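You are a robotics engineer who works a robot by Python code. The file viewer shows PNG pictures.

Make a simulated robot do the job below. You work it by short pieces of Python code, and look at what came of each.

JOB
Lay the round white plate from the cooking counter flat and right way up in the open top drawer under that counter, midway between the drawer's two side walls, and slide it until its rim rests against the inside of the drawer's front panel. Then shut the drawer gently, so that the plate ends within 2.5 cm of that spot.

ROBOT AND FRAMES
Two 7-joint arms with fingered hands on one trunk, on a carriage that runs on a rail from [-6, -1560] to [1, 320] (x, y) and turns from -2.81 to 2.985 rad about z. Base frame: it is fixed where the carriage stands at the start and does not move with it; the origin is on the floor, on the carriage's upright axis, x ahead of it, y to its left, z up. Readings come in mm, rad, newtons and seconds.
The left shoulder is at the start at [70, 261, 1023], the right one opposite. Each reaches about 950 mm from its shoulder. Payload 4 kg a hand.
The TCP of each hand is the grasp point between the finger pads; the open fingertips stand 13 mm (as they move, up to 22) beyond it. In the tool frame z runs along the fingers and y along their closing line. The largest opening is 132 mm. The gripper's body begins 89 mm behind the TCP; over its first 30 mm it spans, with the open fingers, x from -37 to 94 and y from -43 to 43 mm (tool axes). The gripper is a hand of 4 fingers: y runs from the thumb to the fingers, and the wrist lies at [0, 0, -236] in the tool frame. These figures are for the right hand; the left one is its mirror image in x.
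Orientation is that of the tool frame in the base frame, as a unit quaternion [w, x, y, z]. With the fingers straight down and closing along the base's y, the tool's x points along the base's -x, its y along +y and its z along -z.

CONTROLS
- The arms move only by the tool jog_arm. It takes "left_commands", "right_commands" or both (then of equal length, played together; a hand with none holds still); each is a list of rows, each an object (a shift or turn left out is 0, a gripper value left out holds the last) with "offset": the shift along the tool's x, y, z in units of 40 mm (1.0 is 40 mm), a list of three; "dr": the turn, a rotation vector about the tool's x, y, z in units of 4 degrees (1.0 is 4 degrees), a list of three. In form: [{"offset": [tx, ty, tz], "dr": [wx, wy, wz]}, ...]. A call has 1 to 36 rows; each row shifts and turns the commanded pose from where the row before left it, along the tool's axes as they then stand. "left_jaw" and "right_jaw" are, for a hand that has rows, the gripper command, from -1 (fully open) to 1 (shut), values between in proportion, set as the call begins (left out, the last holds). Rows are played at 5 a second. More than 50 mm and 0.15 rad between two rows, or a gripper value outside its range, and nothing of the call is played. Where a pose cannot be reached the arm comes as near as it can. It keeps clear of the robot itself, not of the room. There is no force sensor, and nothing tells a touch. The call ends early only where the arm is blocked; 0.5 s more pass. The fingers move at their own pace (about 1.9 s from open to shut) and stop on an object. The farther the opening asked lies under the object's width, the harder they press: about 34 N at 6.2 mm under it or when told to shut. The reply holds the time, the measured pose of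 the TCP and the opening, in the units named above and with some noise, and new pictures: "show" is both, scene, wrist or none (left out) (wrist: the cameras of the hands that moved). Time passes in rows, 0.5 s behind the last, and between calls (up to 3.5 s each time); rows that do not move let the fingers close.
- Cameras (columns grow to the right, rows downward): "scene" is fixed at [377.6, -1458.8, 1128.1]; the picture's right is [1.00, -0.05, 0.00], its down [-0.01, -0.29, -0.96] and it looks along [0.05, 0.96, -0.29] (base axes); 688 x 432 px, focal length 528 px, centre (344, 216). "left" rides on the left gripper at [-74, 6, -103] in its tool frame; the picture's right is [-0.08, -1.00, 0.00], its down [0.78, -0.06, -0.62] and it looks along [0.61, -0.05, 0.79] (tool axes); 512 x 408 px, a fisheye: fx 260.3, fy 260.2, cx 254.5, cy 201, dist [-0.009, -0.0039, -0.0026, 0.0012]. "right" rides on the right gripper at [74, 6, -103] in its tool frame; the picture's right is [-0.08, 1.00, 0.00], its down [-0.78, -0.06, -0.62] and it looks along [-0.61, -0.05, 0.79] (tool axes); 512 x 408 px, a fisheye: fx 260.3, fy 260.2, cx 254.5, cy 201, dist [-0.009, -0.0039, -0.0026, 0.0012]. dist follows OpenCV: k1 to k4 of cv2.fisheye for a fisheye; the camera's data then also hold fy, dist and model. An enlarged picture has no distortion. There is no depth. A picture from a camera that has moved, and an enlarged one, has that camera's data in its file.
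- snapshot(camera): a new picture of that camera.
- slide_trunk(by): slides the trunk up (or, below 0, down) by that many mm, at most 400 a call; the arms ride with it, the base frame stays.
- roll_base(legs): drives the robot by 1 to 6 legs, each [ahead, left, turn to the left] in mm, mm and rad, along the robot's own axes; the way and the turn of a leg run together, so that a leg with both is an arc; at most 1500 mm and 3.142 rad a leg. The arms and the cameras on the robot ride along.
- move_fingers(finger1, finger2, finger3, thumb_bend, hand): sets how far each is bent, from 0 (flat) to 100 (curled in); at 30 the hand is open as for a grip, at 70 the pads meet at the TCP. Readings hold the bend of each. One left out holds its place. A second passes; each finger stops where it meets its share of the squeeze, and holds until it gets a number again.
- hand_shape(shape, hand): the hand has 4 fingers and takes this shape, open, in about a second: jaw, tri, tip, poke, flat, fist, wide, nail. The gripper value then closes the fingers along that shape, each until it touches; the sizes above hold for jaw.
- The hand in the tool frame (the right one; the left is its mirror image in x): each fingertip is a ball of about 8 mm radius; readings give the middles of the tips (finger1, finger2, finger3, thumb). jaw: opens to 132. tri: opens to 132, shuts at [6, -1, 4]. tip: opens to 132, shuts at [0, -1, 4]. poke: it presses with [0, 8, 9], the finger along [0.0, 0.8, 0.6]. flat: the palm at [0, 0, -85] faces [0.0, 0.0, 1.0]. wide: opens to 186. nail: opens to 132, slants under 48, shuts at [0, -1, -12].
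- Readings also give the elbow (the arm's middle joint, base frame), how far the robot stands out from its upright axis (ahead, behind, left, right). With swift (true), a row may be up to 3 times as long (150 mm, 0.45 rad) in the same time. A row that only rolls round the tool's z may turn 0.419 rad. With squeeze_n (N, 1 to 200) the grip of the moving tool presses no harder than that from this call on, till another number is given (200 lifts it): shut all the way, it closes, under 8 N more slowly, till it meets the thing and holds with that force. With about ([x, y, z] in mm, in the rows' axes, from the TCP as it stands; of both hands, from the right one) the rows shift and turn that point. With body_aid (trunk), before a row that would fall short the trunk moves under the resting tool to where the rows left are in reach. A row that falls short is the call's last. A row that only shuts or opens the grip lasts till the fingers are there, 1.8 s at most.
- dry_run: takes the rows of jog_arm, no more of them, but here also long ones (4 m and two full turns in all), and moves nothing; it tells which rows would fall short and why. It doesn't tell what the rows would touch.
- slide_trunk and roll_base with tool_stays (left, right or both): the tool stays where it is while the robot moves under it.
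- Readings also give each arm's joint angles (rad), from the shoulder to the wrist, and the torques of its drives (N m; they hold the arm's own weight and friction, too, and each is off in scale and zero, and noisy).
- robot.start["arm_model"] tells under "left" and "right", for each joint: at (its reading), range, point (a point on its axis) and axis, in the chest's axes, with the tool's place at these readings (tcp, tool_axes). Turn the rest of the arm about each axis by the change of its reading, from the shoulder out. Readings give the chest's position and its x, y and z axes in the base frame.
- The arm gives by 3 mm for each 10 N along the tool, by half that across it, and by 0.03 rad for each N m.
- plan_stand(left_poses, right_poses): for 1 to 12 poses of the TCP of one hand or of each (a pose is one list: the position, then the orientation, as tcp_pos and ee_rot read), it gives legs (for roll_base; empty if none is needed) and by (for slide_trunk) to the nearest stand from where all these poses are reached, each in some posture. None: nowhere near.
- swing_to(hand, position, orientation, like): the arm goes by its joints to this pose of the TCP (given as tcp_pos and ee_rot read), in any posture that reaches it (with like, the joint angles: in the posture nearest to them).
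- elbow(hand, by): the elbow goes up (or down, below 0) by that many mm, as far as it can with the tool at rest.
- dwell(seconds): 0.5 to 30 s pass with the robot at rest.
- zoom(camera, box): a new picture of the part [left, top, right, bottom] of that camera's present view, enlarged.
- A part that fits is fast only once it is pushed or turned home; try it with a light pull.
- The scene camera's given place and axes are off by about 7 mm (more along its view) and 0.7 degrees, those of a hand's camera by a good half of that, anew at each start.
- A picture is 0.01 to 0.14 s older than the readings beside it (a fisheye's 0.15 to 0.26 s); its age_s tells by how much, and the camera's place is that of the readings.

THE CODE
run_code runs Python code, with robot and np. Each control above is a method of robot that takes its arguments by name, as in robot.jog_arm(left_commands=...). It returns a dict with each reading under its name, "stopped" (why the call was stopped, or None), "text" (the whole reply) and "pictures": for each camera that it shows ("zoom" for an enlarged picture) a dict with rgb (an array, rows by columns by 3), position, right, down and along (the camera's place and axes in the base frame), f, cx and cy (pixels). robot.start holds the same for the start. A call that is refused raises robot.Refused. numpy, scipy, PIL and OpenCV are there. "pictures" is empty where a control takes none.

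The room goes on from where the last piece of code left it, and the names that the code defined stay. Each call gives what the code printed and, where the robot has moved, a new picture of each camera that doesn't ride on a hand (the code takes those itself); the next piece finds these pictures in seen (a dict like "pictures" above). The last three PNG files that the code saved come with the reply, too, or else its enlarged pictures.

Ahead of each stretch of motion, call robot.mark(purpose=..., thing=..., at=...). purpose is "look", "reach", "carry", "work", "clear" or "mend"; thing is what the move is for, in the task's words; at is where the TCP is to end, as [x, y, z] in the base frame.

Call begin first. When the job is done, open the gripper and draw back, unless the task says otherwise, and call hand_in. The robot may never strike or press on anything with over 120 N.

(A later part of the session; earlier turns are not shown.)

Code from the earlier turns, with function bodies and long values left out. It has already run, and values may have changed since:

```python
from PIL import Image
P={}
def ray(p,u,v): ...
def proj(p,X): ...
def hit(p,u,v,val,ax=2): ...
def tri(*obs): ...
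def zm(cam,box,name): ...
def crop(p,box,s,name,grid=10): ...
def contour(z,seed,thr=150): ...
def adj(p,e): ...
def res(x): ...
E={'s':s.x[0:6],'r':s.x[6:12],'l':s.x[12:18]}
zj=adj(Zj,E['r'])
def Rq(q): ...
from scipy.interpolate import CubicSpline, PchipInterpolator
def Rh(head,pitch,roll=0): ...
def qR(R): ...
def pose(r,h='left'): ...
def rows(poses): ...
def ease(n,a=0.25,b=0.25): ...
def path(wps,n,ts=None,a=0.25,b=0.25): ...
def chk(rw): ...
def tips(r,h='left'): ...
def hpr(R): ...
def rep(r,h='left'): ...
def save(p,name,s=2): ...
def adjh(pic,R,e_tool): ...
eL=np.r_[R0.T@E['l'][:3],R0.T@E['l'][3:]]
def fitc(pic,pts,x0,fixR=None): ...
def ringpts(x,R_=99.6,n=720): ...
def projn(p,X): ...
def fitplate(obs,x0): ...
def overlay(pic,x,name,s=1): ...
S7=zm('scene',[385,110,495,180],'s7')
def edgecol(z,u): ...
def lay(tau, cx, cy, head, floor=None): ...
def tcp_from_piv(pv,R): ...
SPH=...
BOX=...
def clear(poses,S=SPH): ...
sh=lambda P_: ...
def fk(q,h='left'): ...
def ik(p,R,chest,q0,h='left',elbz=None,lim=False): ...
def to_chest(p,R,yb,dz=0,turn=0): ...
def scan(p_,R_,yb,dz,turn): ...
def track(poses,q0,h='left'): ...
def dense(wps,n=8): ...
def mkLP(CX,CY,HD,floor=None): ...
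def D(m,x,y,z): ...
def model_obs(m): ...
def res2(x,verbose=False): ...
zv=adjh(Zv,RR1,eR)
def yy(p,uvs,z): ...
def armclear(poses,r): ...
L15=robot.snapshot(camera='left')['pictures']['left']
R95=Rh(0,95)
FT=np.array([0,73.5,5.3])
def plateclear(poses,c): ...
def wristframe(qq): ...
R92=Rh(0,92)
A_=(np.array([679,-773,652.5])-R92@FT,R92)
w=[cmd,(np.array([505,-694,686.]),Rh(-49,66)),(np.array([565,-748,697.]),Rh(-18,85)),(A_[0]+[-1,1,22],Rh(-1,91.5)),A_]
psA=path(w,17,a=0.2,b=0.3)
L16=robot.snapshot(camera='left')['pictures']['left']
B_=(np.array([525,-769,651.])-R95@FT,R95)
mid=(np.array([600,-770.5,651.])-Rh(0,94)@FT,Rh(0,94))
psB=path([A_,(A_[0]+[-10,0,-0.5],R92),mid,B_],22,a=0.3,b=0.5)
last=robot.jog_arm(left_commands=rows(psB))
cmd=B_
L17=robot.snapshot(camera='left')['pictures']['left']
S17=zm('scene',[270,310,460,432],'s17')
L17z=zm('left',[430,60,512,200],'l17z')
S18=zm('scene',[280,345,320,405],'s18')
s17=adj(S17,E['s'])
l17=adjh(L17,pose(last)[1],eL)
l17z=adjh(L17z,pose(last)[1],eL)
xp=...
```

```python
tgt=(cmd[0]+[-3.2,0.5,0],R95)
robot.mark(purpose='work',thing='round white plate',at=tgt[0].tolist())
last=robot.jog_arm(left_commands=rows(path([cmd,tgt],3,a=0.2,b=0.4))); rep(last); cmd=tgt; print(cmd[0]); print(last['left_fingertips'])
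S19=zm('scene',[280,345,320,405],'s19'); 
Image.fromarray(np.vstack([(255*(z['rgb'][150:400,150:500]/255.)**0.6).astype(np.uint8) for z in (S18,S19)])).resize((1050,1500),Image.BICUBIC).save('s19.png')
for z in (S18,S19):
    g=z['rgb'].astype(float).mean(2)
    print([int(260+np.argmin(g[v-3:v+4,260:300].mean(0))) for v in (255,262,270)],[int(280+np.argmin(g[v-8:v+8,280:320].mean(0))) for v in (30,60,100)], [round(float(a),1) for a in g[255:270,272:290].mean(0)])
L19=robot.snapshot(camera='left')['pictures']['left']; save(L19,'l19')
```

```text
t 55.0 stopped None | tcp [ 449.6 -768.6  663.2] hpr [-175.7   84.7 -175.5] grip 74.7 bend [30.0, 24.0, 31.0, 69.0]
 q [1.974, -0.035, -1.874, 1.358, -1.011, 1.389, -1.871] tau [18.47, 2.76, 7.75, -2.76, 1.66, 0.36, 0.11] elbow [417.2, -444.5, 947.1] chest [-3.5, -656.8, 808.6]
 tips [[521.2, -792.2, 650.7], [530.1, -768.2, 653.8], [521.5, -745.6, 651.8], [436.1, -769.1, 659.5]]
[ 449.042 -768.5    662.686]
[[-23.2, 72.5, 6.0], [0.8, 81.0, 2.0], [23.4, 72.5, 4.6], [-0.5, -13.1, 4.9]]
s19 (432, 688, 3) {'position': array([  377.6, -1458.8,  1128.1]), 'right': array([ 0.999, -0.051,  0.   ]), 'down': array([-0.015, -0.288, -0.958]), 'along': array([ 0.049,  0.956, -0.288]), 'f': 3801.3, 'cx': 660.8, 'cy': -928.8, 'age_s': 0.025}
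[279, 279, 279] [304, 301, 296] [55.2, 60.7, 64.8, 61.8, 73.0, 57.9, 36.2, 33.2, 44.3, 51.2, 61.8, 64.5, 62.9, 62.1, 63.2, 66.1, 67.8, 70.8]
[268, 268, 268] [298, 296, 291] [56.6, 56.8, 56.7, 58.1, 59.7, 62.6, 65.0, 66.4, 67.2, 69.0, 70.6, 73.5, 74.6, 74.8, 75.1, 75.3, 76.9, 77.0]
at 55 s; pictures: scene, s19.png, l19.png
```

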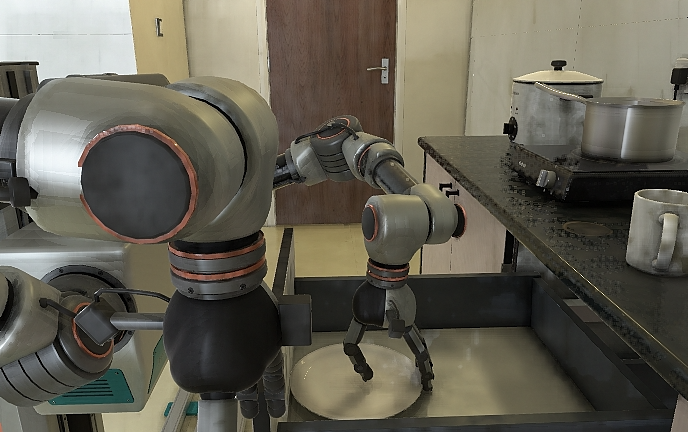

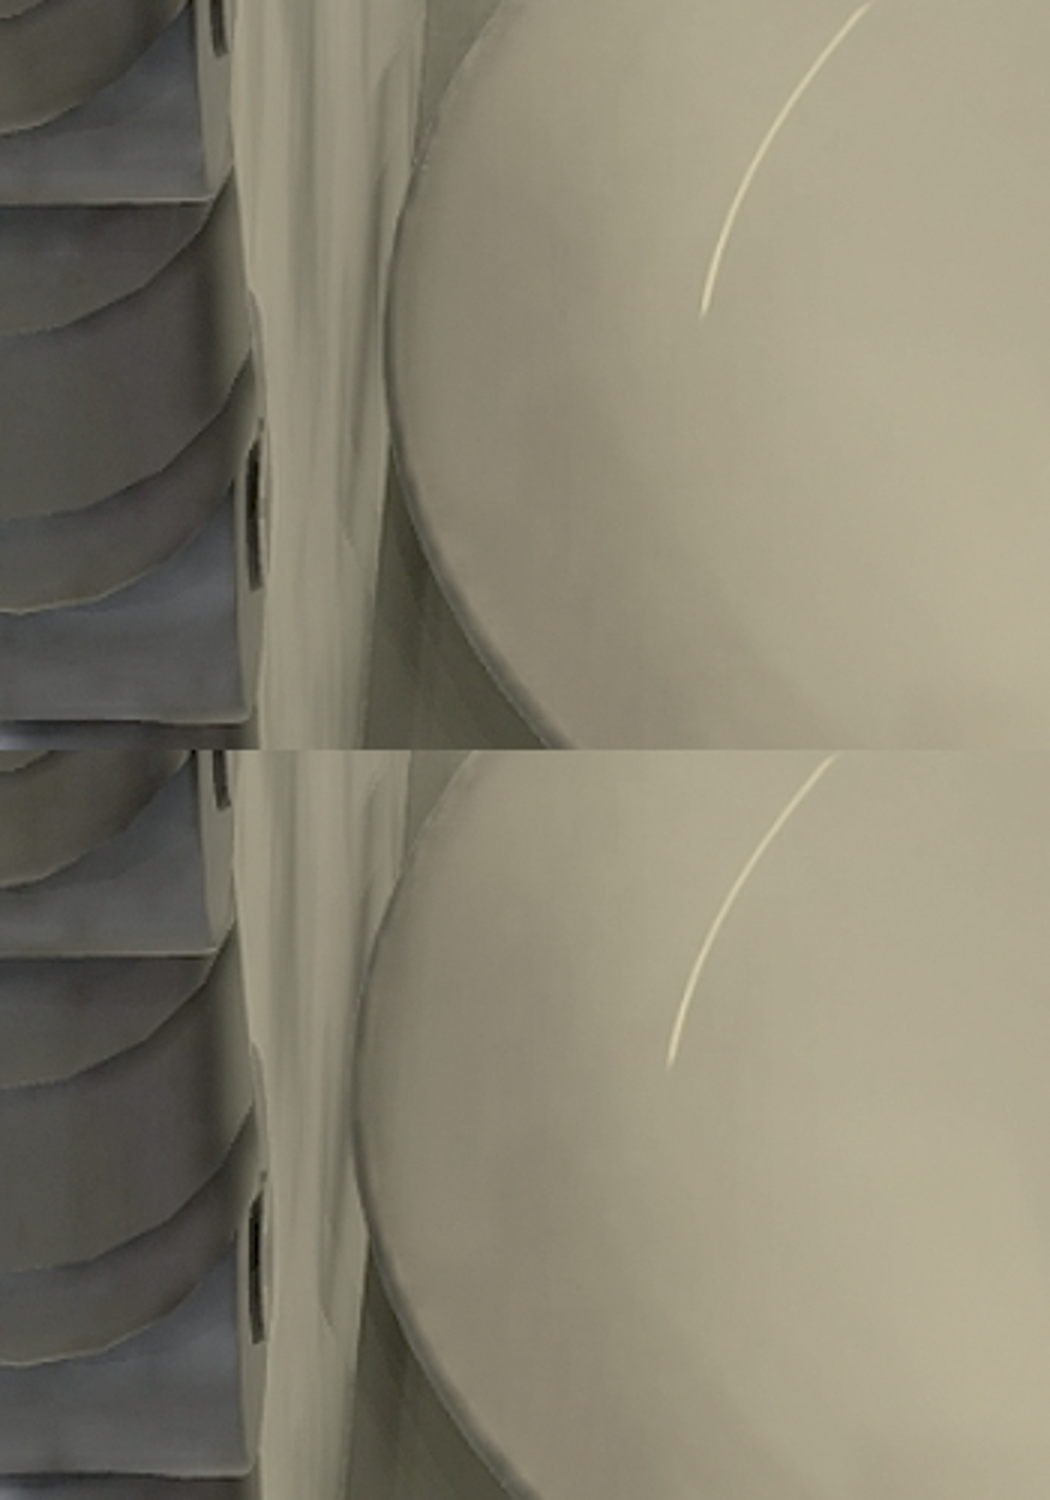

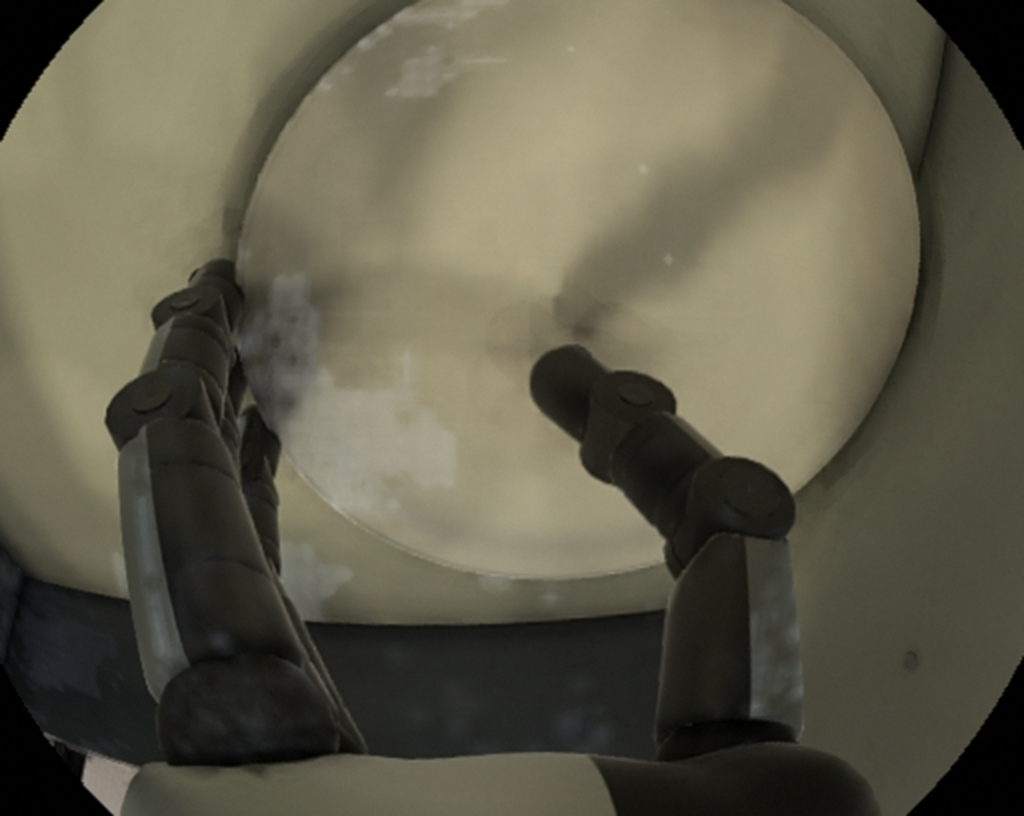

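```python
for z in [600,606,612]: print(z,yy(zj,[(232,138),(303,135)],z),yy(zv,[(75,127),(160,122)],z))
print('door corner',tri((zj,303,135),(adj(P['scene'],E['s']),500,263)))
for x_ in [708,712,716]: print(x_,hit(zv,75,127,x_,0),hit(zj,303,135,x_,0), hit(adjh(L15,Rh(-53.6,63,-0.5),eL),38,88,x_,0))
KN=[((0,8,5),10.5),((0,24.5,-9.7),10),((0,38,-40),11)]
def lead(R_): return max((R_@np.array(c,float))[0]+r_+abs(R_[0,0])*23 for c,r_ in KN)
def pushpose(xf,pt,y=-645,z=745,hd=0):
    R_=Rh(hd,pt); return (np.array([xf-lead(R_),y,z]),R_)
up=(cmd[0]+[10,0,62],Rh(0,92))
for pt0 in [80,72]:
    st=pushpose(290,pt0)
    w=[cmd,up,(np.array([420,-735,840.]),Rh(0,86)),(np.array([320,-670,858.]),Rh(0,pt0+2)),(np.r_[st[0][:2],820],st[1]),st,pushpose(400,65),pushpose(550,45,z=738),pushpose(712,36,z=735)]
    print(pt0,st[0],w[-1][0]); print(robot.dry_run(left_commands=rows(w))['text'])
    ch=np.array(last['chest position']); CA=np.array(last['chest axes']).T
    for qq,e,el in track([(CA.T@(p_-ch)+[0,0,1022],CA.T@R_) for p_,R_ in dense(w)],last['left_joint angles'])[7::8]: print('  ',qq.round(2),round(e,1),(CA@(el-[0,0,1022])+ch).round(0))
```

```text
600 [(729.2, -568.4), (729.8, -526.5)] [(726.9, -1016.8), (726.8, -973.0)]
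606 [(723.9, -567.4), (724.5, -525.9)] [(721.5, -1018.0), (721.5, -974.7)]
612 [(718.5, -566.5), (719.2, -525.4)] [(716.1, -1019.3), (716.1, -976.5)]
door corner (array([ 688.69 , -519.3  ,  703.317]), [37.8, 37.8])
708 [  708.    -1021.245   621.078] [ 708.    -524.274  624.606] [  708.    -1005.096   621.246]
712 [  712.    -1020.298   616.614] [ 712.    -524.673  620.1  ] [  712.    -1009.287   619.484]
716 [  716.    -1019.351   612.15 ] [ 716.    -525.072  615.595] [  716.    -1013.478   617.721]
80 [ 248.523 -645.     745.   ] [ 692.753 -645.     735.   ]
left hand would fall short: row 5 (row 5: the arm would meet the robot's body; short by 33.0 mm and 0.0 rad; another posture of the arm reaches the last pose; with body_aid the robot looks for a place from which the rows are in reach)
left fingertips at the last pose, as now bent (base frame): [[741.0, -668.0, 790.0], [741.0, -645.0, 798.0], [740.0, -622.0, 790.0], [689.0, -646.0, 721.0]]
   [ 2.07 -0.03 -1.83  1.3  -0.98  1.47 -1.9 ] 0.0 [ 399. -443.  978.]
   [ 2.28  0.06 -1.72  1.4  -0.93  1.59 -1.84] 0.0 [ 356. -406. 1048.]
   [ 2.42  0.25 -1.63  1.8  -0.88  1.55 -1.61] 0.0 [ 315. -338. 1084.]
   [ 2.48  0.28 -1.58  2.07 -0.85  1.42 -1.4 ] 0.0 [ 296. -327. 1097.]
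   [ 2.42  0.22 -1.67  2.19 -0.99  1.26 -1.29] 0.0 [ 318. -349. 1084.]
   [ 2.42  0.24 -1.81  2.09 -1.28  1.27 -1.38] 0.0 [ 319. -339. 1081.]
   [ 2.37  0.19 -2.    1.94 -1.72  1.17 -1.36] 0.0 [ 337. -356. 1067.]
   [ 2.21  0.15 -2.12  1.55 -1.92  1.01 -1.54] 0.0 [ 378. -372. 1018.]
72 [ 255.221 -645.     745.   ] [ 692.753 -645.     735.   ]
left hand would fall short: row 4, 5, 6 (row 4: the arm would meet the robot's body; short by 20.0 mm and 0.017 rad; another posture of the arm reaches the last pose; with body_aid the robot looks for a place from which the rows are in reach)
left fingertips at the last pose, as now bent (base frame): [[741.0, -668.0, 790.0], [741.0, -645.0, 798.0], [740.0, -622.0, 790.0], [689.0, -646.0, 721.0]]
   [ 2.07 -0.03 -1.83  1.3  -0.98  1.47 -1.9 ] 0.0 [ 399. -443.  978.]
   [ 2.28  0.06 -1.72  1.4  -0.93  1.59 -1.84] 0.0 [ 356. -406. 1048.]
   [ 2.48  0.24 -1.62  1.86 -0.95  1.51 -1.56] 0.0 [ 297. -340. 1100.]
   [ 2.55  0.26 -1.58  2.1  -0.93  1.41 -1.35] 0.0 [ 277. -333. 1113.]
   [ 2.49  0.18 -1.66  2.23 -1.06  1.24 -1.2 ] 0.0 [ 297. -362. 1103.]
   [ 2.42  0.24 -1.82  2.09 -1.27  1.26 -1.38] 0.0 [ 318. -340. 1082.]
   [ 2.38  0.19 -2.01  1.94 -1.71  1.17 -1.36] 0.0 [ 336. -356. 1067.]
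   [ 2.21  0.14 -2.12  1.55 -1.91  1.01 -1.54] 0.0 [ 377. -373. 1019.]
at 55 s; pictures: scene
```

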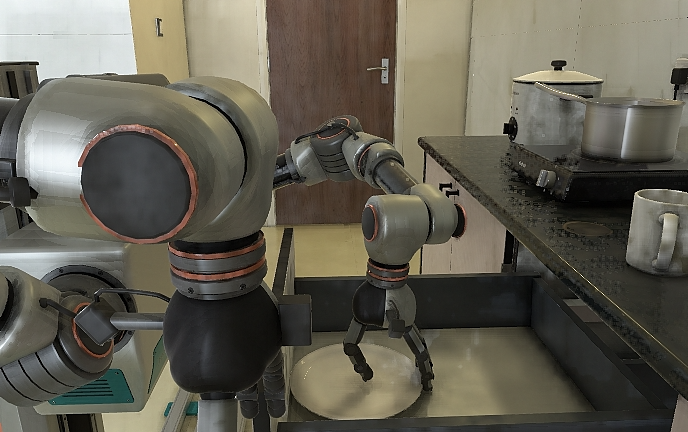

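```python
for pt0,y in [(90,-645),(88,-615),(84,-600)]:
    st=pushpose(294,pt0,y=y,z=750)
    w=[cmd,up,(np.array([425,-720,835.]),Rh(0,90)),(np.array([330,y-20,852.]),Rh(0,pt0)),(np.r_[st[0][:2]+[3,0],825],st[1]),st,pushpose(400,72,y=y,z=748),pushpose(550,48,y=y,z=740),pushpose(718,36,y=y,z=735)]
    print(pt0,y,st[0],w[-1][0]); print(robot.dry_run(left_commands=rows(w))['text'].split('\n')[0])
```

```text
90 -645 [ 245. -645.  750.] [ 698.753 -645.     735.   ]
every row is in reach
88 -615 [ 246.419 -615.     750.   ] [ 698.753 -615.     735.   ]
every row is in reach
84 -600 [ 249.389 -600.     750.   ] [ 698.753 -600.     735.   ]
every row is in reach
at 55 s; pictures: scene
```

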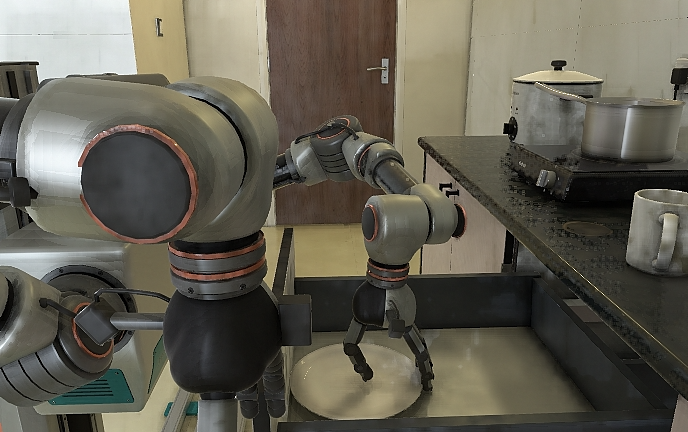

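```python
s7=adj(S7,E['s']); R7=Rh(-0.1,19.8); p7=np.array([671.8,27.6,862.2])
for n,(u_,v_),y in [('f dip',(272,186),-4),('f pip',(220,133),-4),('t dip',(214,262),17),('t pip',(145,291),17)]:
    print(n,(R7.T@(hit(s7,u_,v_,y,1)-p7)).round(1))
up=(cmd[0]+[6,8,70],Rh(0,93))
ps=path([cmd,(cmd[0]+[8,0,12],R95),up],7,ts=[0,.25,1],a=0.5,b=0.2)
robot.mark(purpose='clear',thing='round white plate',at=up[0].tolist())
last=robot.jog_arm(left_commands=rows(ps)); rep(last); cmd=up
S20=zm('scene',[280,345,320,405],'s20'); L20=robot.snapshot(camera='left')['pictures']['left']; save(L20,'l20')
for z in (S19,S20):
    g=z['rgb'].astype(float).mean(2)
    print([int(260+np.argmin(g[v-3:v+4,260:300].mean(0))) for v in (255,262,270)],[int(280+np.argmin(g[v-8:v+8,280:320].mean(0))) for v in (30,60,100)])
```

```text
f dip [-31.6  23.5  -7.2]
f pip [-31.6  38.  -38.4]
t dip [-10.6 -19.7 -14.3]
t pip [-10.7 -42.6 -39.7]
t 56.8 stopped None | tcp [ 454.5 -763.3  732. ] hpr [-178.7   86.5 -178.6] grip 74.8 bend [30.0, 25.0, 30.0, 69.0]
 q [2.075, -0.016, -1.826, 1.314, -0.958, 1.491, -1.904] tau [18.66, 3.34, 8.35, -4.41, 0.94, 0.04, 0.08] elbow [399.8, -437.8, 980.5] chest [-3.7, -656.7, 808.8]
 tips [[528.1, -786.1, 722.8], [532.9, -763.1, 723.6], [527.4, -740.8, 722.7], [441.1, -763.8, 727.9]]
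s20 (432, 688, 3) {'position': array([  377.6, -1458.8,  1128.1]), 'right': array([ 0.999, -0.051,  0.   ]), 'down': array([-0.015, -0.288, -0.958]), 'along': array([ 0.049,  0.956, -0.288]), 'f': 3801.3, 'cx': 660.8, 'cy': -928.8, 'age_s': 0.042}
[268, 268, 268] [298, 296, 291]
[266, 266, 266] [297, 295, 290]
at 57 s; pictures: scene, s20.png, l20.png
```

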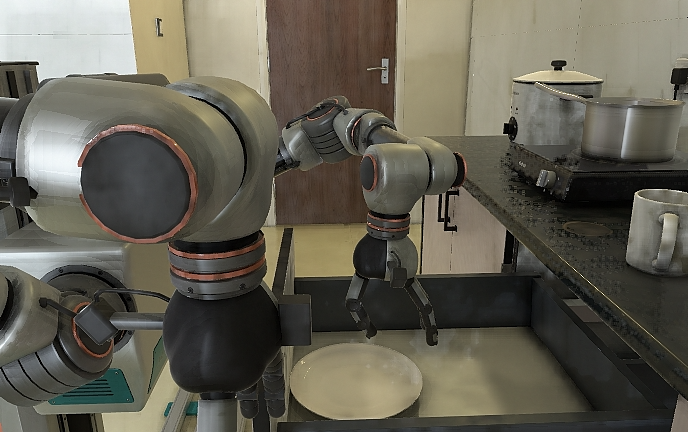

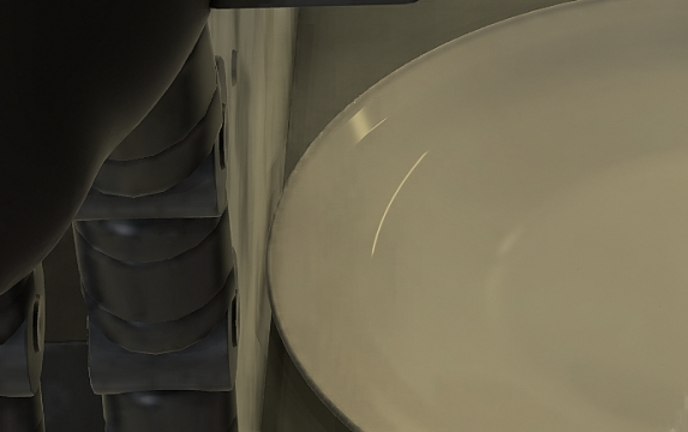

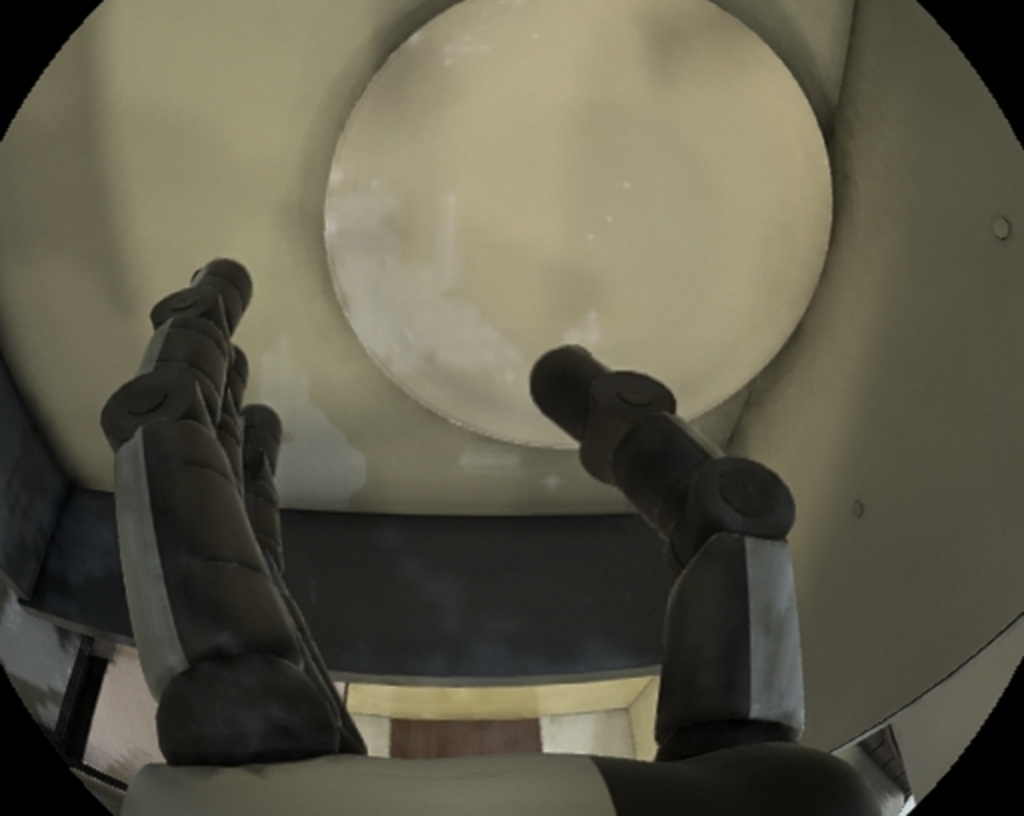

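```python
l20=adjh(L20,pose(last)[1],eL)
pts=np.array([(325,215),(335,150),(365,90),(410,35),(455,5),(720,5),(775,55),(815,120),(832,195),(825,260),(795,335),(750,383),(700,416),(560,448),(490,437),(420,402),(365,348),(335,285)])/2
print(fitc(l20,pts,[418,-772,654,99.6],99.6)[0],'screws',hit(l20,500.5,114,318,0),hit(l20,429,254,318,0),'far wall',yy(l20,np.array([(290,509),(450,515),(630,513)])/2,634))
KN=[((0,8,5),10.5),((0,23.5,-7.5),10),((0,38,-38.5),11)]
YP=-640; BOX['front']=([301,-1020,609],[320,-523,812])
st=pushpose(294,89,y=YP,z=752)
w=[cmd,(np.array([432,-728,818.]),Rh(0,91)),(np.array([335,-668,848.]),Rh(0,90)),(np.array([249,-642,826.]),st[1]),st]
ps=path(w,20,a=0.15,b=0.25); rw=rows(ps); print(chk(rw))
SH=[((x_,y_,z_),r_) for x_ in (-23,23) for (_,y_,z_),r_ in KN]+SPH
print(clear(ps,SH))
dr=robot.dry_run(left_commands=rw)['text']; print(dr)
if dr.startswith('every row') and clear(ps,SH)['front'][0]>3:
    robot.mark(purpose='reach',thing='top drawer',at=st[0].tolist())
    last=robot.jog_arm(left_commands=rw,left_jaw=1,squeeze_n=20); rep(last); cmd=st; print(cmd[0],last['left_fingertips'])
    L21=robot.snapshot(camera='left')['pictures']['left']; save(L21,'l21')
```

```text
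[ 416.745 -772.653  659.087   99.6  ] screws [ 318.    -829.435  738.334] [ 318.    -714.203  737.964] far wall [(572.8, -594.1), (472.7, -594.1), (361.1, -594.1)]
(np.float64(29.39603983929825), np.float64(0.008774454683789271))
{'farwall': (56.3, (23, 23.5, -7.5)), 'nearwall': (136.1, (-78, 6, -103)), 'front': (6.9, (-23, 38, -38.5)), 'counter': (186.1, (0, 0, -112)), 'floor': (82.8, (23, 8, 5)), 'back': (254.7, (-23, 38, -38.5))}
every row is in reach
left fingertips at the last pose, as now bent (base frame): [[320.0, -663.0, 749.0], [325.0, -640.0, 751.0], [320.0, -617.0, 749.0], [233.0, -640.0, 748.0]]
t 61.3 stopped None | tcp [ 246.8 -640.4  754.8] hpr [-21.9  89.1 -21.7] grip 0.3 bend [68.0, 67.0, 66.0, 70.0]
 q [2.33, 0.278, -1.669, 2.147, -0.89, 1.302, -1.395] tau [12.12, 2.7, 5.89, -4.51, 0.78, -0.08, -0.06] elbow [338.4, -326.7, 1058.2] chest [-3.7, -656.8, 809.1]
 tips [[257.6, -664.1, 749.0], [259.5, -640.4, 750.3], [260.8, -617.1, 749.7], [240.1, -639.6, 750.3]]
[ 245.678 -640.     752.   ] [[-23.6, 10.8, 6.1], [0.1, 12.6, 4.7], [23.4, 13.8, 5.2], [0.8, -6.8, 4.4]]
at 61 s; pictures: scene, l21.png
```

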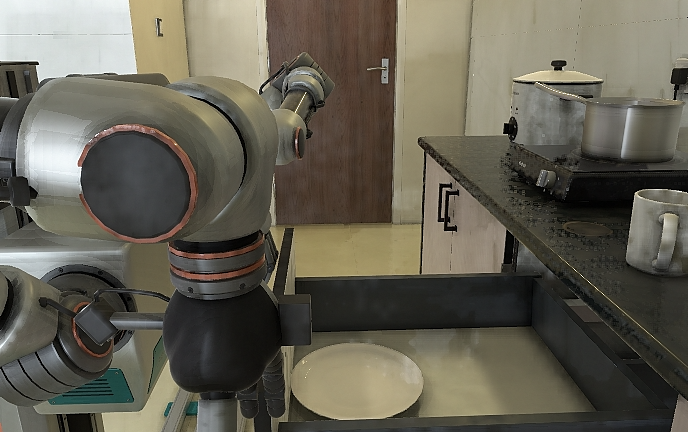

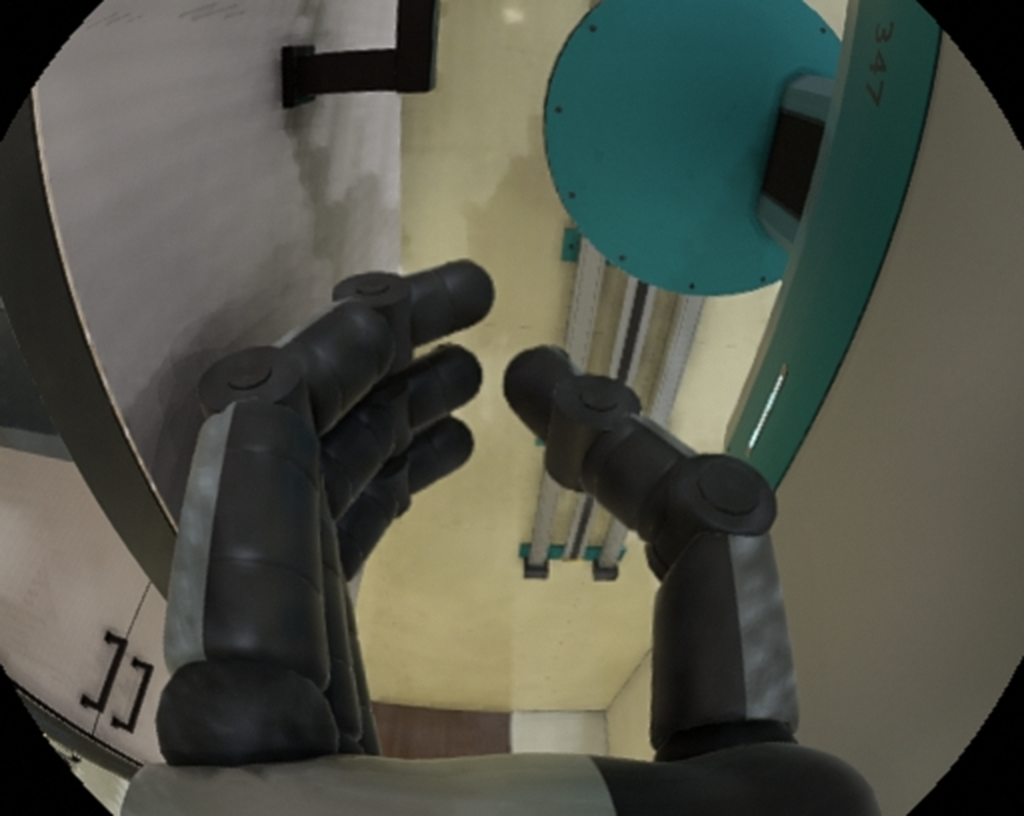

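```python
ptf=PchipInterpolator([294,315,400,550,690,730],[89,88,73,48,36,36]); zf_=PchipInterpolator([294,400,550,690,730],[752,748,740,735,735])
pp_=lambda x_: pushpose(x_,float(ptf(x_)),y=YP,z=float(zf_(x_)))
ps=[pp_(294+(692-294)*e) for e in ease(36,0.3,0.35)]; rw=rows(ps); print(chk(rw))
print(clear(ps+[pp_(722)],SH)['counter'],armclear(ps,last))
dr=robot.dry_run(left_commands=rw)['text']; print(dr)
if dr.startswith('every row'):
    robot.mark(purpose='work',thing='top drawer',at=pp_(718)[0].tolist())
    last=robot.jog_arm(left_commands=rw); rep(last); cmd=ps[-1]; print(cmd[0],last['left_fingertips'])
    L22=robot.snapshot(camera='left')['pictures']['left']; save(L22,'l22')
    R22=robot.snapshot(camera='right')['pictures']['right']; save(R22,'r22')
    S22=zm('scene',[440,200,688,432],'s22')
```

```text
(np.float64(19.079170375711662), np.float64(0.05819784073527281))
(23.6, (-23, 38, -38.5)) ({'farwall': 104.9, 'nearwall': 302.5, 'front': 66.9, 'counter': 165.8, 'floor': 192.0, 'back': 263.3}, array([ 2.22,  0.18, -2.09,  1.63, -1.95,  1.06, -1.5 ]), array([ 375., -361., 1020.]))
every row is in reach
left fingertips at the last pose, as now bent (base frame): [[683.0, -663.0, 740.0], [684.0, -640.0, 741.0], [685.0, -617.0, 743.0], [672.0, -640.0, 727.0]]
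t 68.6 stopped None | tcp [ 671.7 -639.4  735. ] hpr [-0.4 36.3 -0.2] grip 0.1 bend [76.0, 67.0, 75.0, 71.0]
 q [2.225, 0.18, -2.089, 1.642, -1.936, 1.052, -1.501] tau [18.43, 4.5, 5.89, -5.98, -1.04, 0.28, -0.11] elbow [375.7, -358.3, 1020.2] chest [-2.5, -657.3, 806.2]
 tips [[668.9, -662.3, 731.4], [684.9, -639.6, 740.5], [672.3, -616.2, 732.2], [672.2, -639.6, 735.9]]
[ 672.753 -640.     735.   ] [[-22.9, -4.5, 0.0], [-0.2, 12.2, 7.4], [23.2, -1.9, 2.0], [-0.2, 1.0, -0.1]]
s22 (432, 688, 3) {'position': array([  377.6, -1458.8,  1128.1]), 'right': array([ 0.999, -0.051,  0.   ]), 'down': array([-0.015, -0.288, -0.958]), 'along': array([ 0.049,  0.956, -0.288]), 'f': 983.1, 'cx': 47.4, 'cy': 29.8, 'age_s': 0.044}
at 69 s; pictures: scene, l22.png, r22.png, s22.png
```

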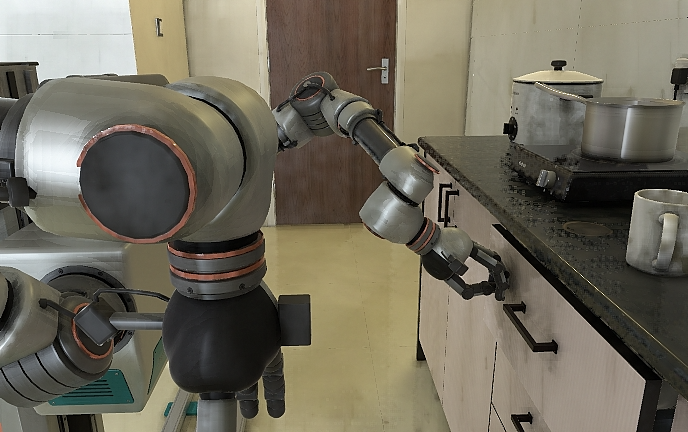

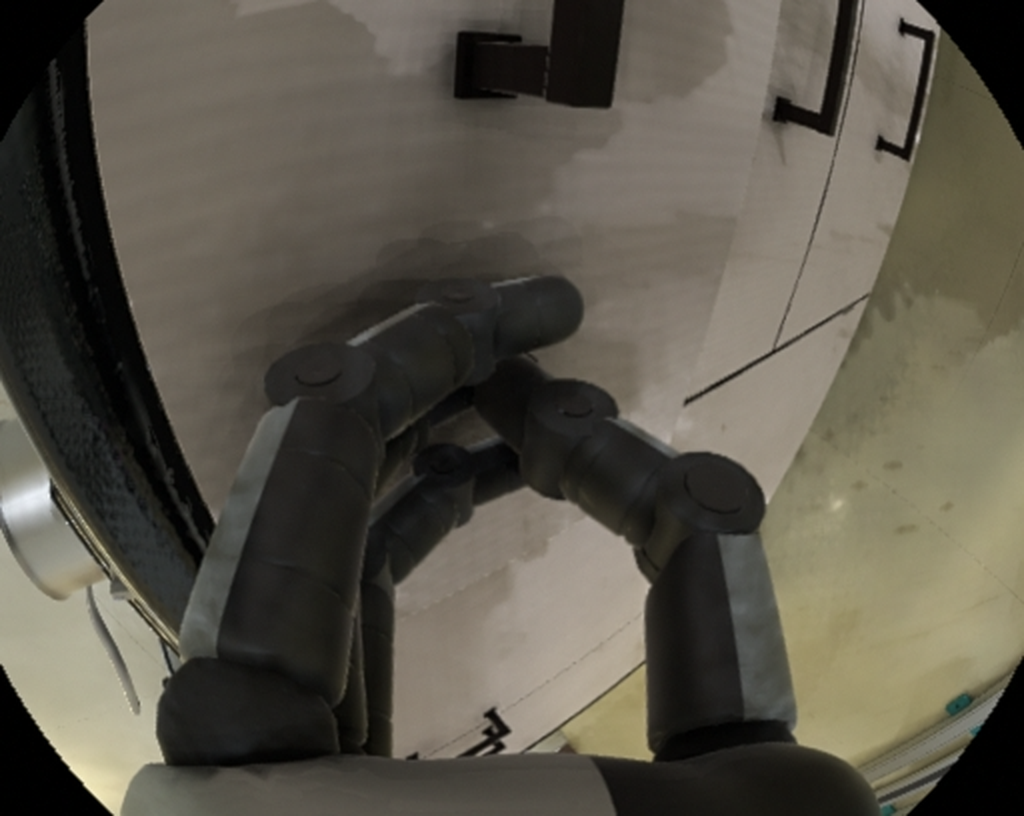

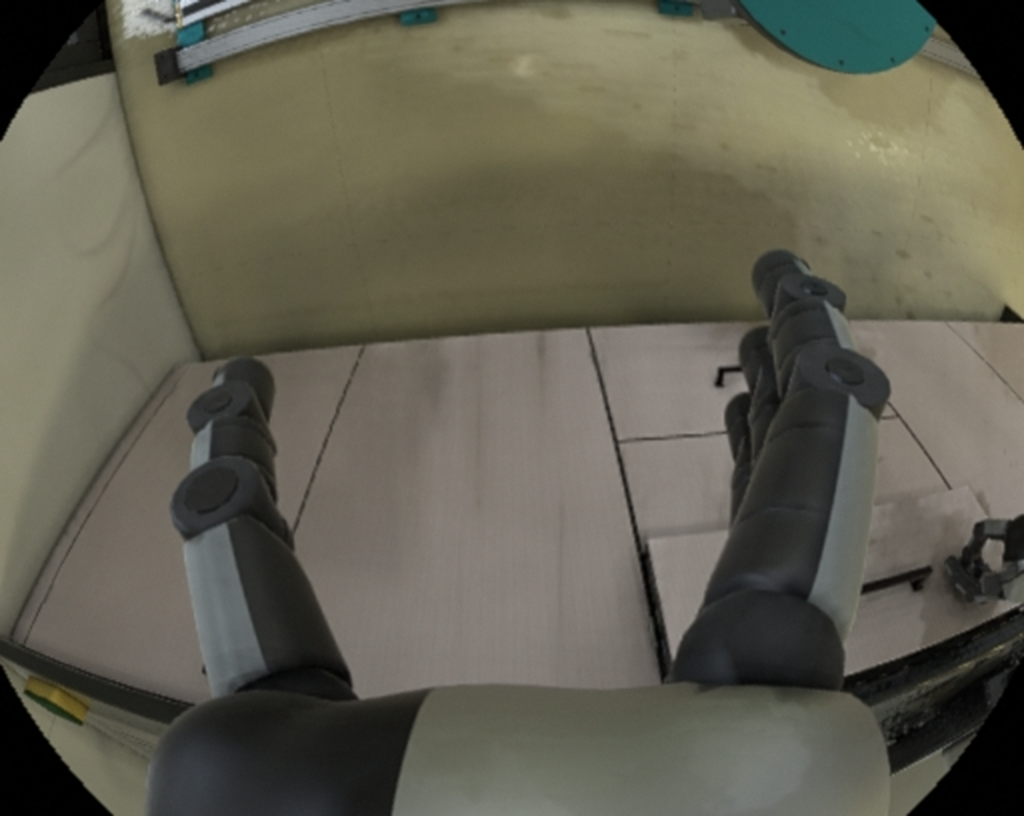

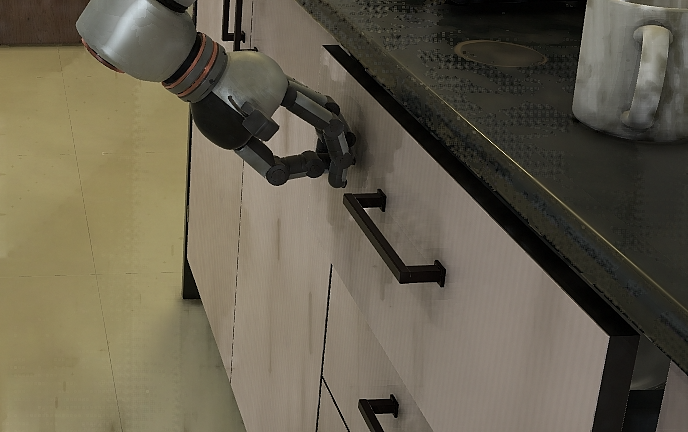

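```python
s22=adj(S22,E['s'])
print('panel near outer',hit(s22,610,336,811),hit(s22,610,336,-1019,1),'inner',hit(s22,640,335,811),'far',hit(s22,322,45,811))
print('door corner',hit(s22,671,362,811),hit(s22,671,362,-1022,1),hit(s22,659,430,-1022,1))
print('handle feet',hit(s22,382,200,-714,1),hit(s22,394,406,-714,1))
print('joint line',hit(s22,331,264,-521,1),hit(s22,317,430,-521,1))
```

```text
panel near outer [  689.934 -1022.763   811.   ] [  692.667 -1019.      808.294] inner [  706.31  -1022.829   811.   ] far [ 691.776 -525.845  811.   ]
door corner [  707.695 -1046.164   811.   ] [  727.275 -1022.      792.639] [  728.626 -1022.      748.437]
handle feet [ 690.107 -714.     733.154] [ 721.202 -714.     521.929]
joint line [ 722.596 -521.     555.401] [ 723.185 -521.     336.513]
at 69 s; pictures: none, as the robot has not moved
```

```python
tgt=(cmd[0]+[32,0,0],cmd[1])
robot.mark(purpose='work',thing='top drawer',at=tgt[0].tolist())
last=robot.jog_arm(left_commands=rows(path([cmd,tgt],11,a=0.2,b=0.6))); rep(last); cmd=tgt; print(cmd[0],last['left_fingertips'])
L23=robot.snapshot(camera='left')['pictures']['left']; save(L23,'l23')
S23=zm('scene',[440,200,688,432],'s23')
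R23=zm('right',[295,235,365,345],'r23')
```

```text
t 71.0 stopped None | tcp [ 702.7 -640.7  734.3] hpr [-0.2 36.2 -0.1] grip 0.1 bend [76.0, 67.0, 75.0, 71.0]
 q [2.182, 0.166, -2.091, 1.527, -1.922, 1.016, -1.587] tau [19.68, 2.35, 6.58, -6.62, -1.23, -0.22, 0.08] elbow [382.8, -364.4, 1007.9] chest [-2.7, -657.1, 806.2]
 tips [[700.0, -663.6, 730.7], [715.9, -640.9, 739.8], [703.3, -617.5, 731.5], [703.7, -640.6, 735.5]]
[ 704.753 -640.     735.   ] [[-22.9, -4.5, 0.0], [-0.2, 12.2, 7.4], [23.2, -1.9, 2.0], [0.1, 1.5, 0.1]]
s23 (432, 688, 3) {'position': array([  377.6, -1458.8,  1128.1]), 'right': array([ 0.999, -0.051,  0.   ]), 'down': array([-0.015, -0.288, -0.958]), 'along': array([ 0.049,  0.956, -0.288]), 'f': 983.1, 'cx': 47.4, 'cy': 29.8, 'age_s': 0.045}
r23 (512, 512, 3) {'position': array([  230.4, -1135.9,   939.8]), 'right': array([ 0.087,  0.996, -0.001]), 'down': array([ 0.784, -0.068,  0.617]), 'along': array([ 0.614, -0.055, -0.787]), 'f': 952.3, 'cx': -64.0, 'cy': -126.4, 'age_s': 0.192}
at 71 s; pictures: scene, l23.png, s23.png, r23.png
```

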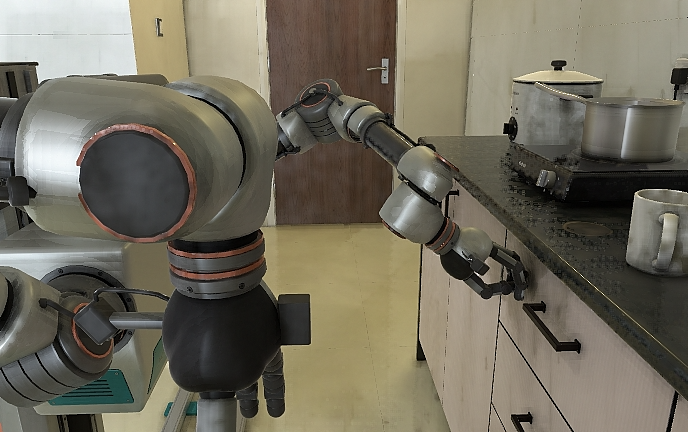

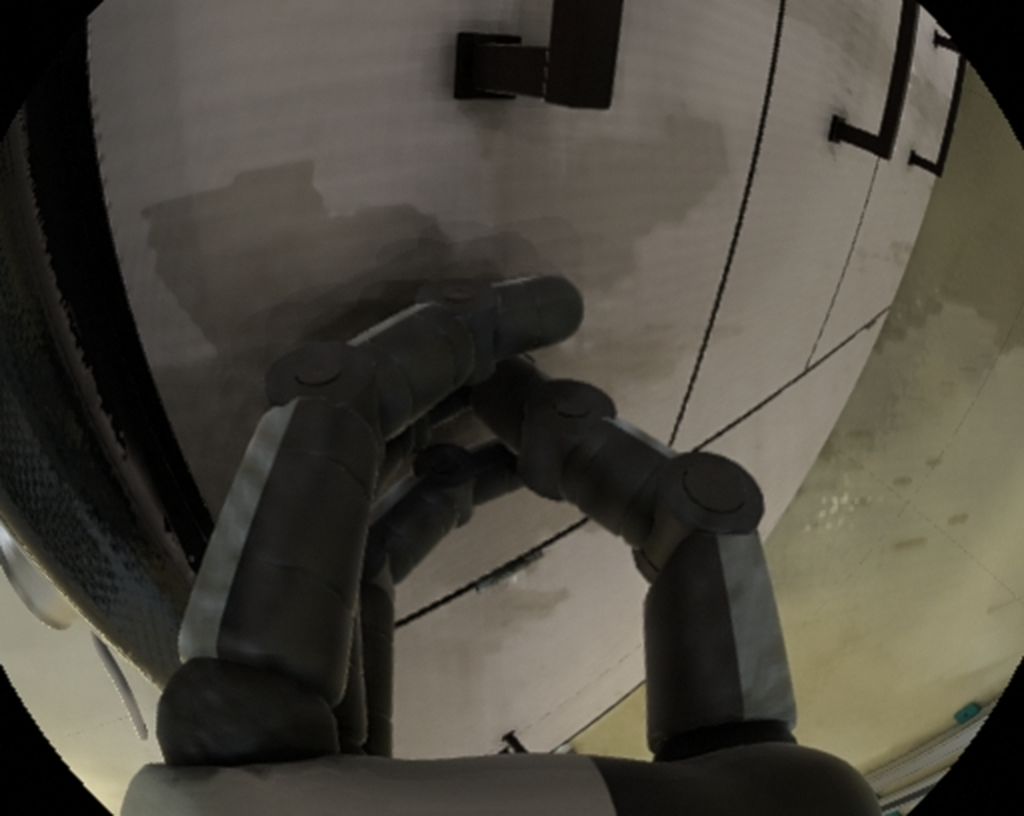

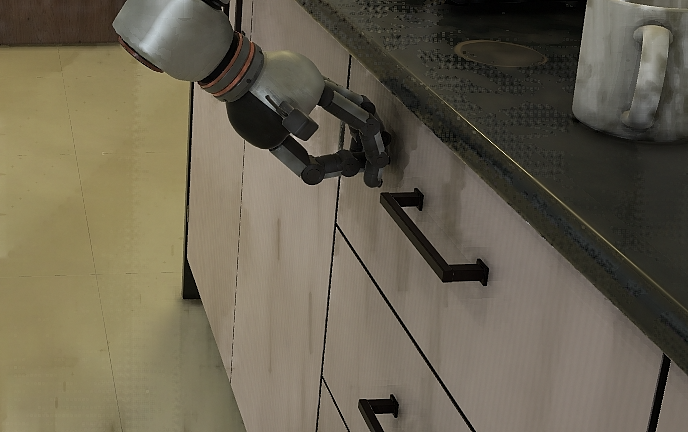

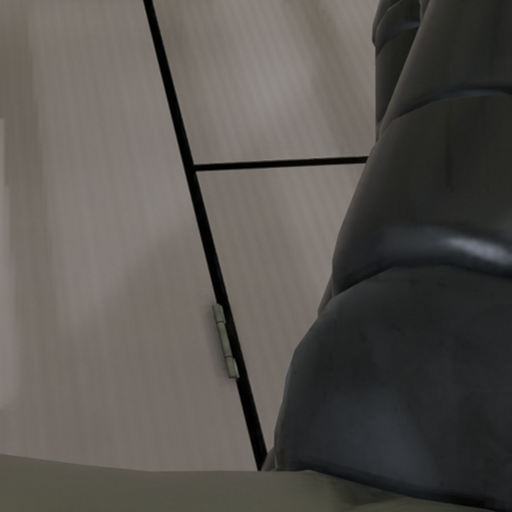

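```python
s23=adj(S23,E['s'])
print('handle feet',hit(s23,417,199,-714,1),hit(s23,394,406,-714,1))
R24=zm('right',[308,256,338,286],'r24')
S24=zm('scene',[480,300,530,345],'s24')
g=R24['rgb'].astype(float).mean(2)
for v in range(10,510,40):
    i=np.where(g[v]<45)[0]; print(v,(i.min(),i[i<i.min()+45].max()) if len(i) else None,end='; ')
```

```text
handle feet [ 720.584 -714.     733.115] [ 721.202 -714.     521.929]
r24 (512, 512, 3) {'position': array([  230.4, -1135.9,   939.8]), 'right': array([ 0.087,  0.996, -0.001]), 'down': array([ 0.784, -0.068,  0.617]), 'along': array([ 0.614, -0.055, -0.787]), 'f': 1910.0, 'cx': -277.0, 'cy': -289.0, 'age_s': 0.192}
s24 (432, 688, 3) {'position': array([  377.6, -1458.8,  1128.1]), 'right': array([ 0.999, -0.051,  0.   ]), 'down': array([-0.015, -0.288, -0.958]), 'along': array([ 0.049,  0.956, -0.288]), 'f': 5068.4, 'cx': -1201.6, 'cy': -806.4, 'age_s': 0.045}
10 (np.int64(150), np.int64(166)); 50 (np.int64(159), np.int64(177)); 90 (np.int64(169), np.int64(187)); 130 (np.int64(179), np.int64(197)); 170 (np.int64(189), np.int64(207)); 210 (np.int64(199), np.int64(217)); 250 (np.int64(208), np.int64(228)); 290 (np.int64(218), np.int64(238)); 330 (np.int64(228), np.int64(248)); 370 (np.int64(237), np.int64(258)); 410 (np.int64(247), np.int64(268)); 450 (np.int64(257), np.int64(278)); 490 (np.int64(266), np.int64(288));
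at 71 s; pictures: r24.png, s24.png
```

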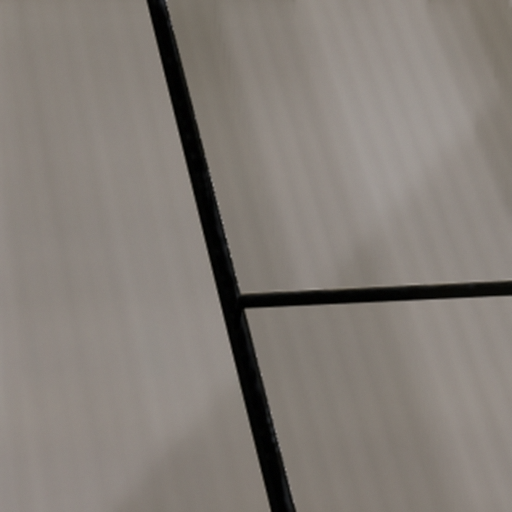

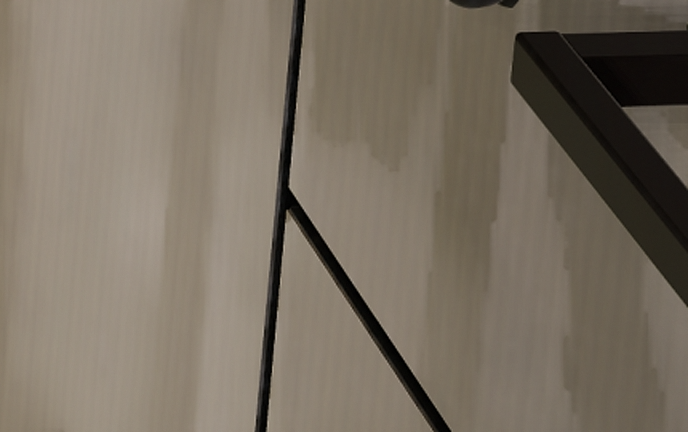

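```python
a=(cmd[0]+[-50,4,8],Rh(0,38)); tgt=(cmd[0]+[-185,35,85],Rh(0,52))
robot.mark(purpose='clear',thing='top drawer',at=tgt[0].tolist())
last=robot.jog_arm(left_commands=rows(path([cmd,a],4,a=0.6,b=0.1)))
last=robot.jog_arm(left_commands=rows(path([a,tgt],9,a=0.15,b=0.5)),left_jaw=-1,squeeze_n=200); rep(last); cmd=tgt
S25=zm('scene',[400,40,688,432],'s25'); S26=zm('scene',[480,300,530,345],'s26')
print(np.abs(S26['rgb'][:,240:320].astype(int)-S24['rgb'][:,240:320]).mean())
fin=robot.snapshot(camera='scene')['pictures']['scene']
Image.fromarray(np.hstack([P['scene']['rgb'][40:290,400:],fin['rgb'][40:290,400:]])).resize((1440,625),Image.LANCZOS).save('cmp.png')
```

```text
t 74.5 stopped None | tcp [ 521.4 -604.7  820.1] hpr [-0.6 52.  -0.4] grip 132.0 bend [30.0, 30.0, 30.0, 29.0]
 q [2.449, 0.386, -1.923, 1.861, -1.45, 1.258, -1.717] tau [14.08, -0.15, 6.42, -6.41, 0.15, -0.11, 0.02] elbow [306.0, -289.6, 1074.6] chest [-2.1, -656.8, 807.2]
 tips [[583.7, -627.5, 860.3], [582.2, -605.3, 861.2], [582.9, -581.8, 861.3], [464.3, -604.6, 770.6]]
s25 (432, 688, 3) {'position': array([  377.6, -1458.8,  1128.1]), 'right': array([ 0.999, -0.051,  0.   ]), 'down': array([-0.015, -0.288, -0.958]), 'along': array([ 0.049,  0.956, -0.288]), 'f': 581.8, 'cx': 308.9, 'cy': 194.0, 'age_s': 0.029}
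s26 (432, 688, 3) {'position': array([  377.6, -1458.8,  1128.1]), 'right': array([ 0.999, -0.051,  0.   ]), 'down': array([-0.015, -0.288, -0.958]), 'along': array([ 0.049,  0.956, -0.288]), 'f': 5068.4, 'cx': -1201.6, 'cy': -806.4, 'age_s': 0.029}
1.3895351080246914
at 74 s; pictures: scene, s25.png, s26.png, cmp.png
```

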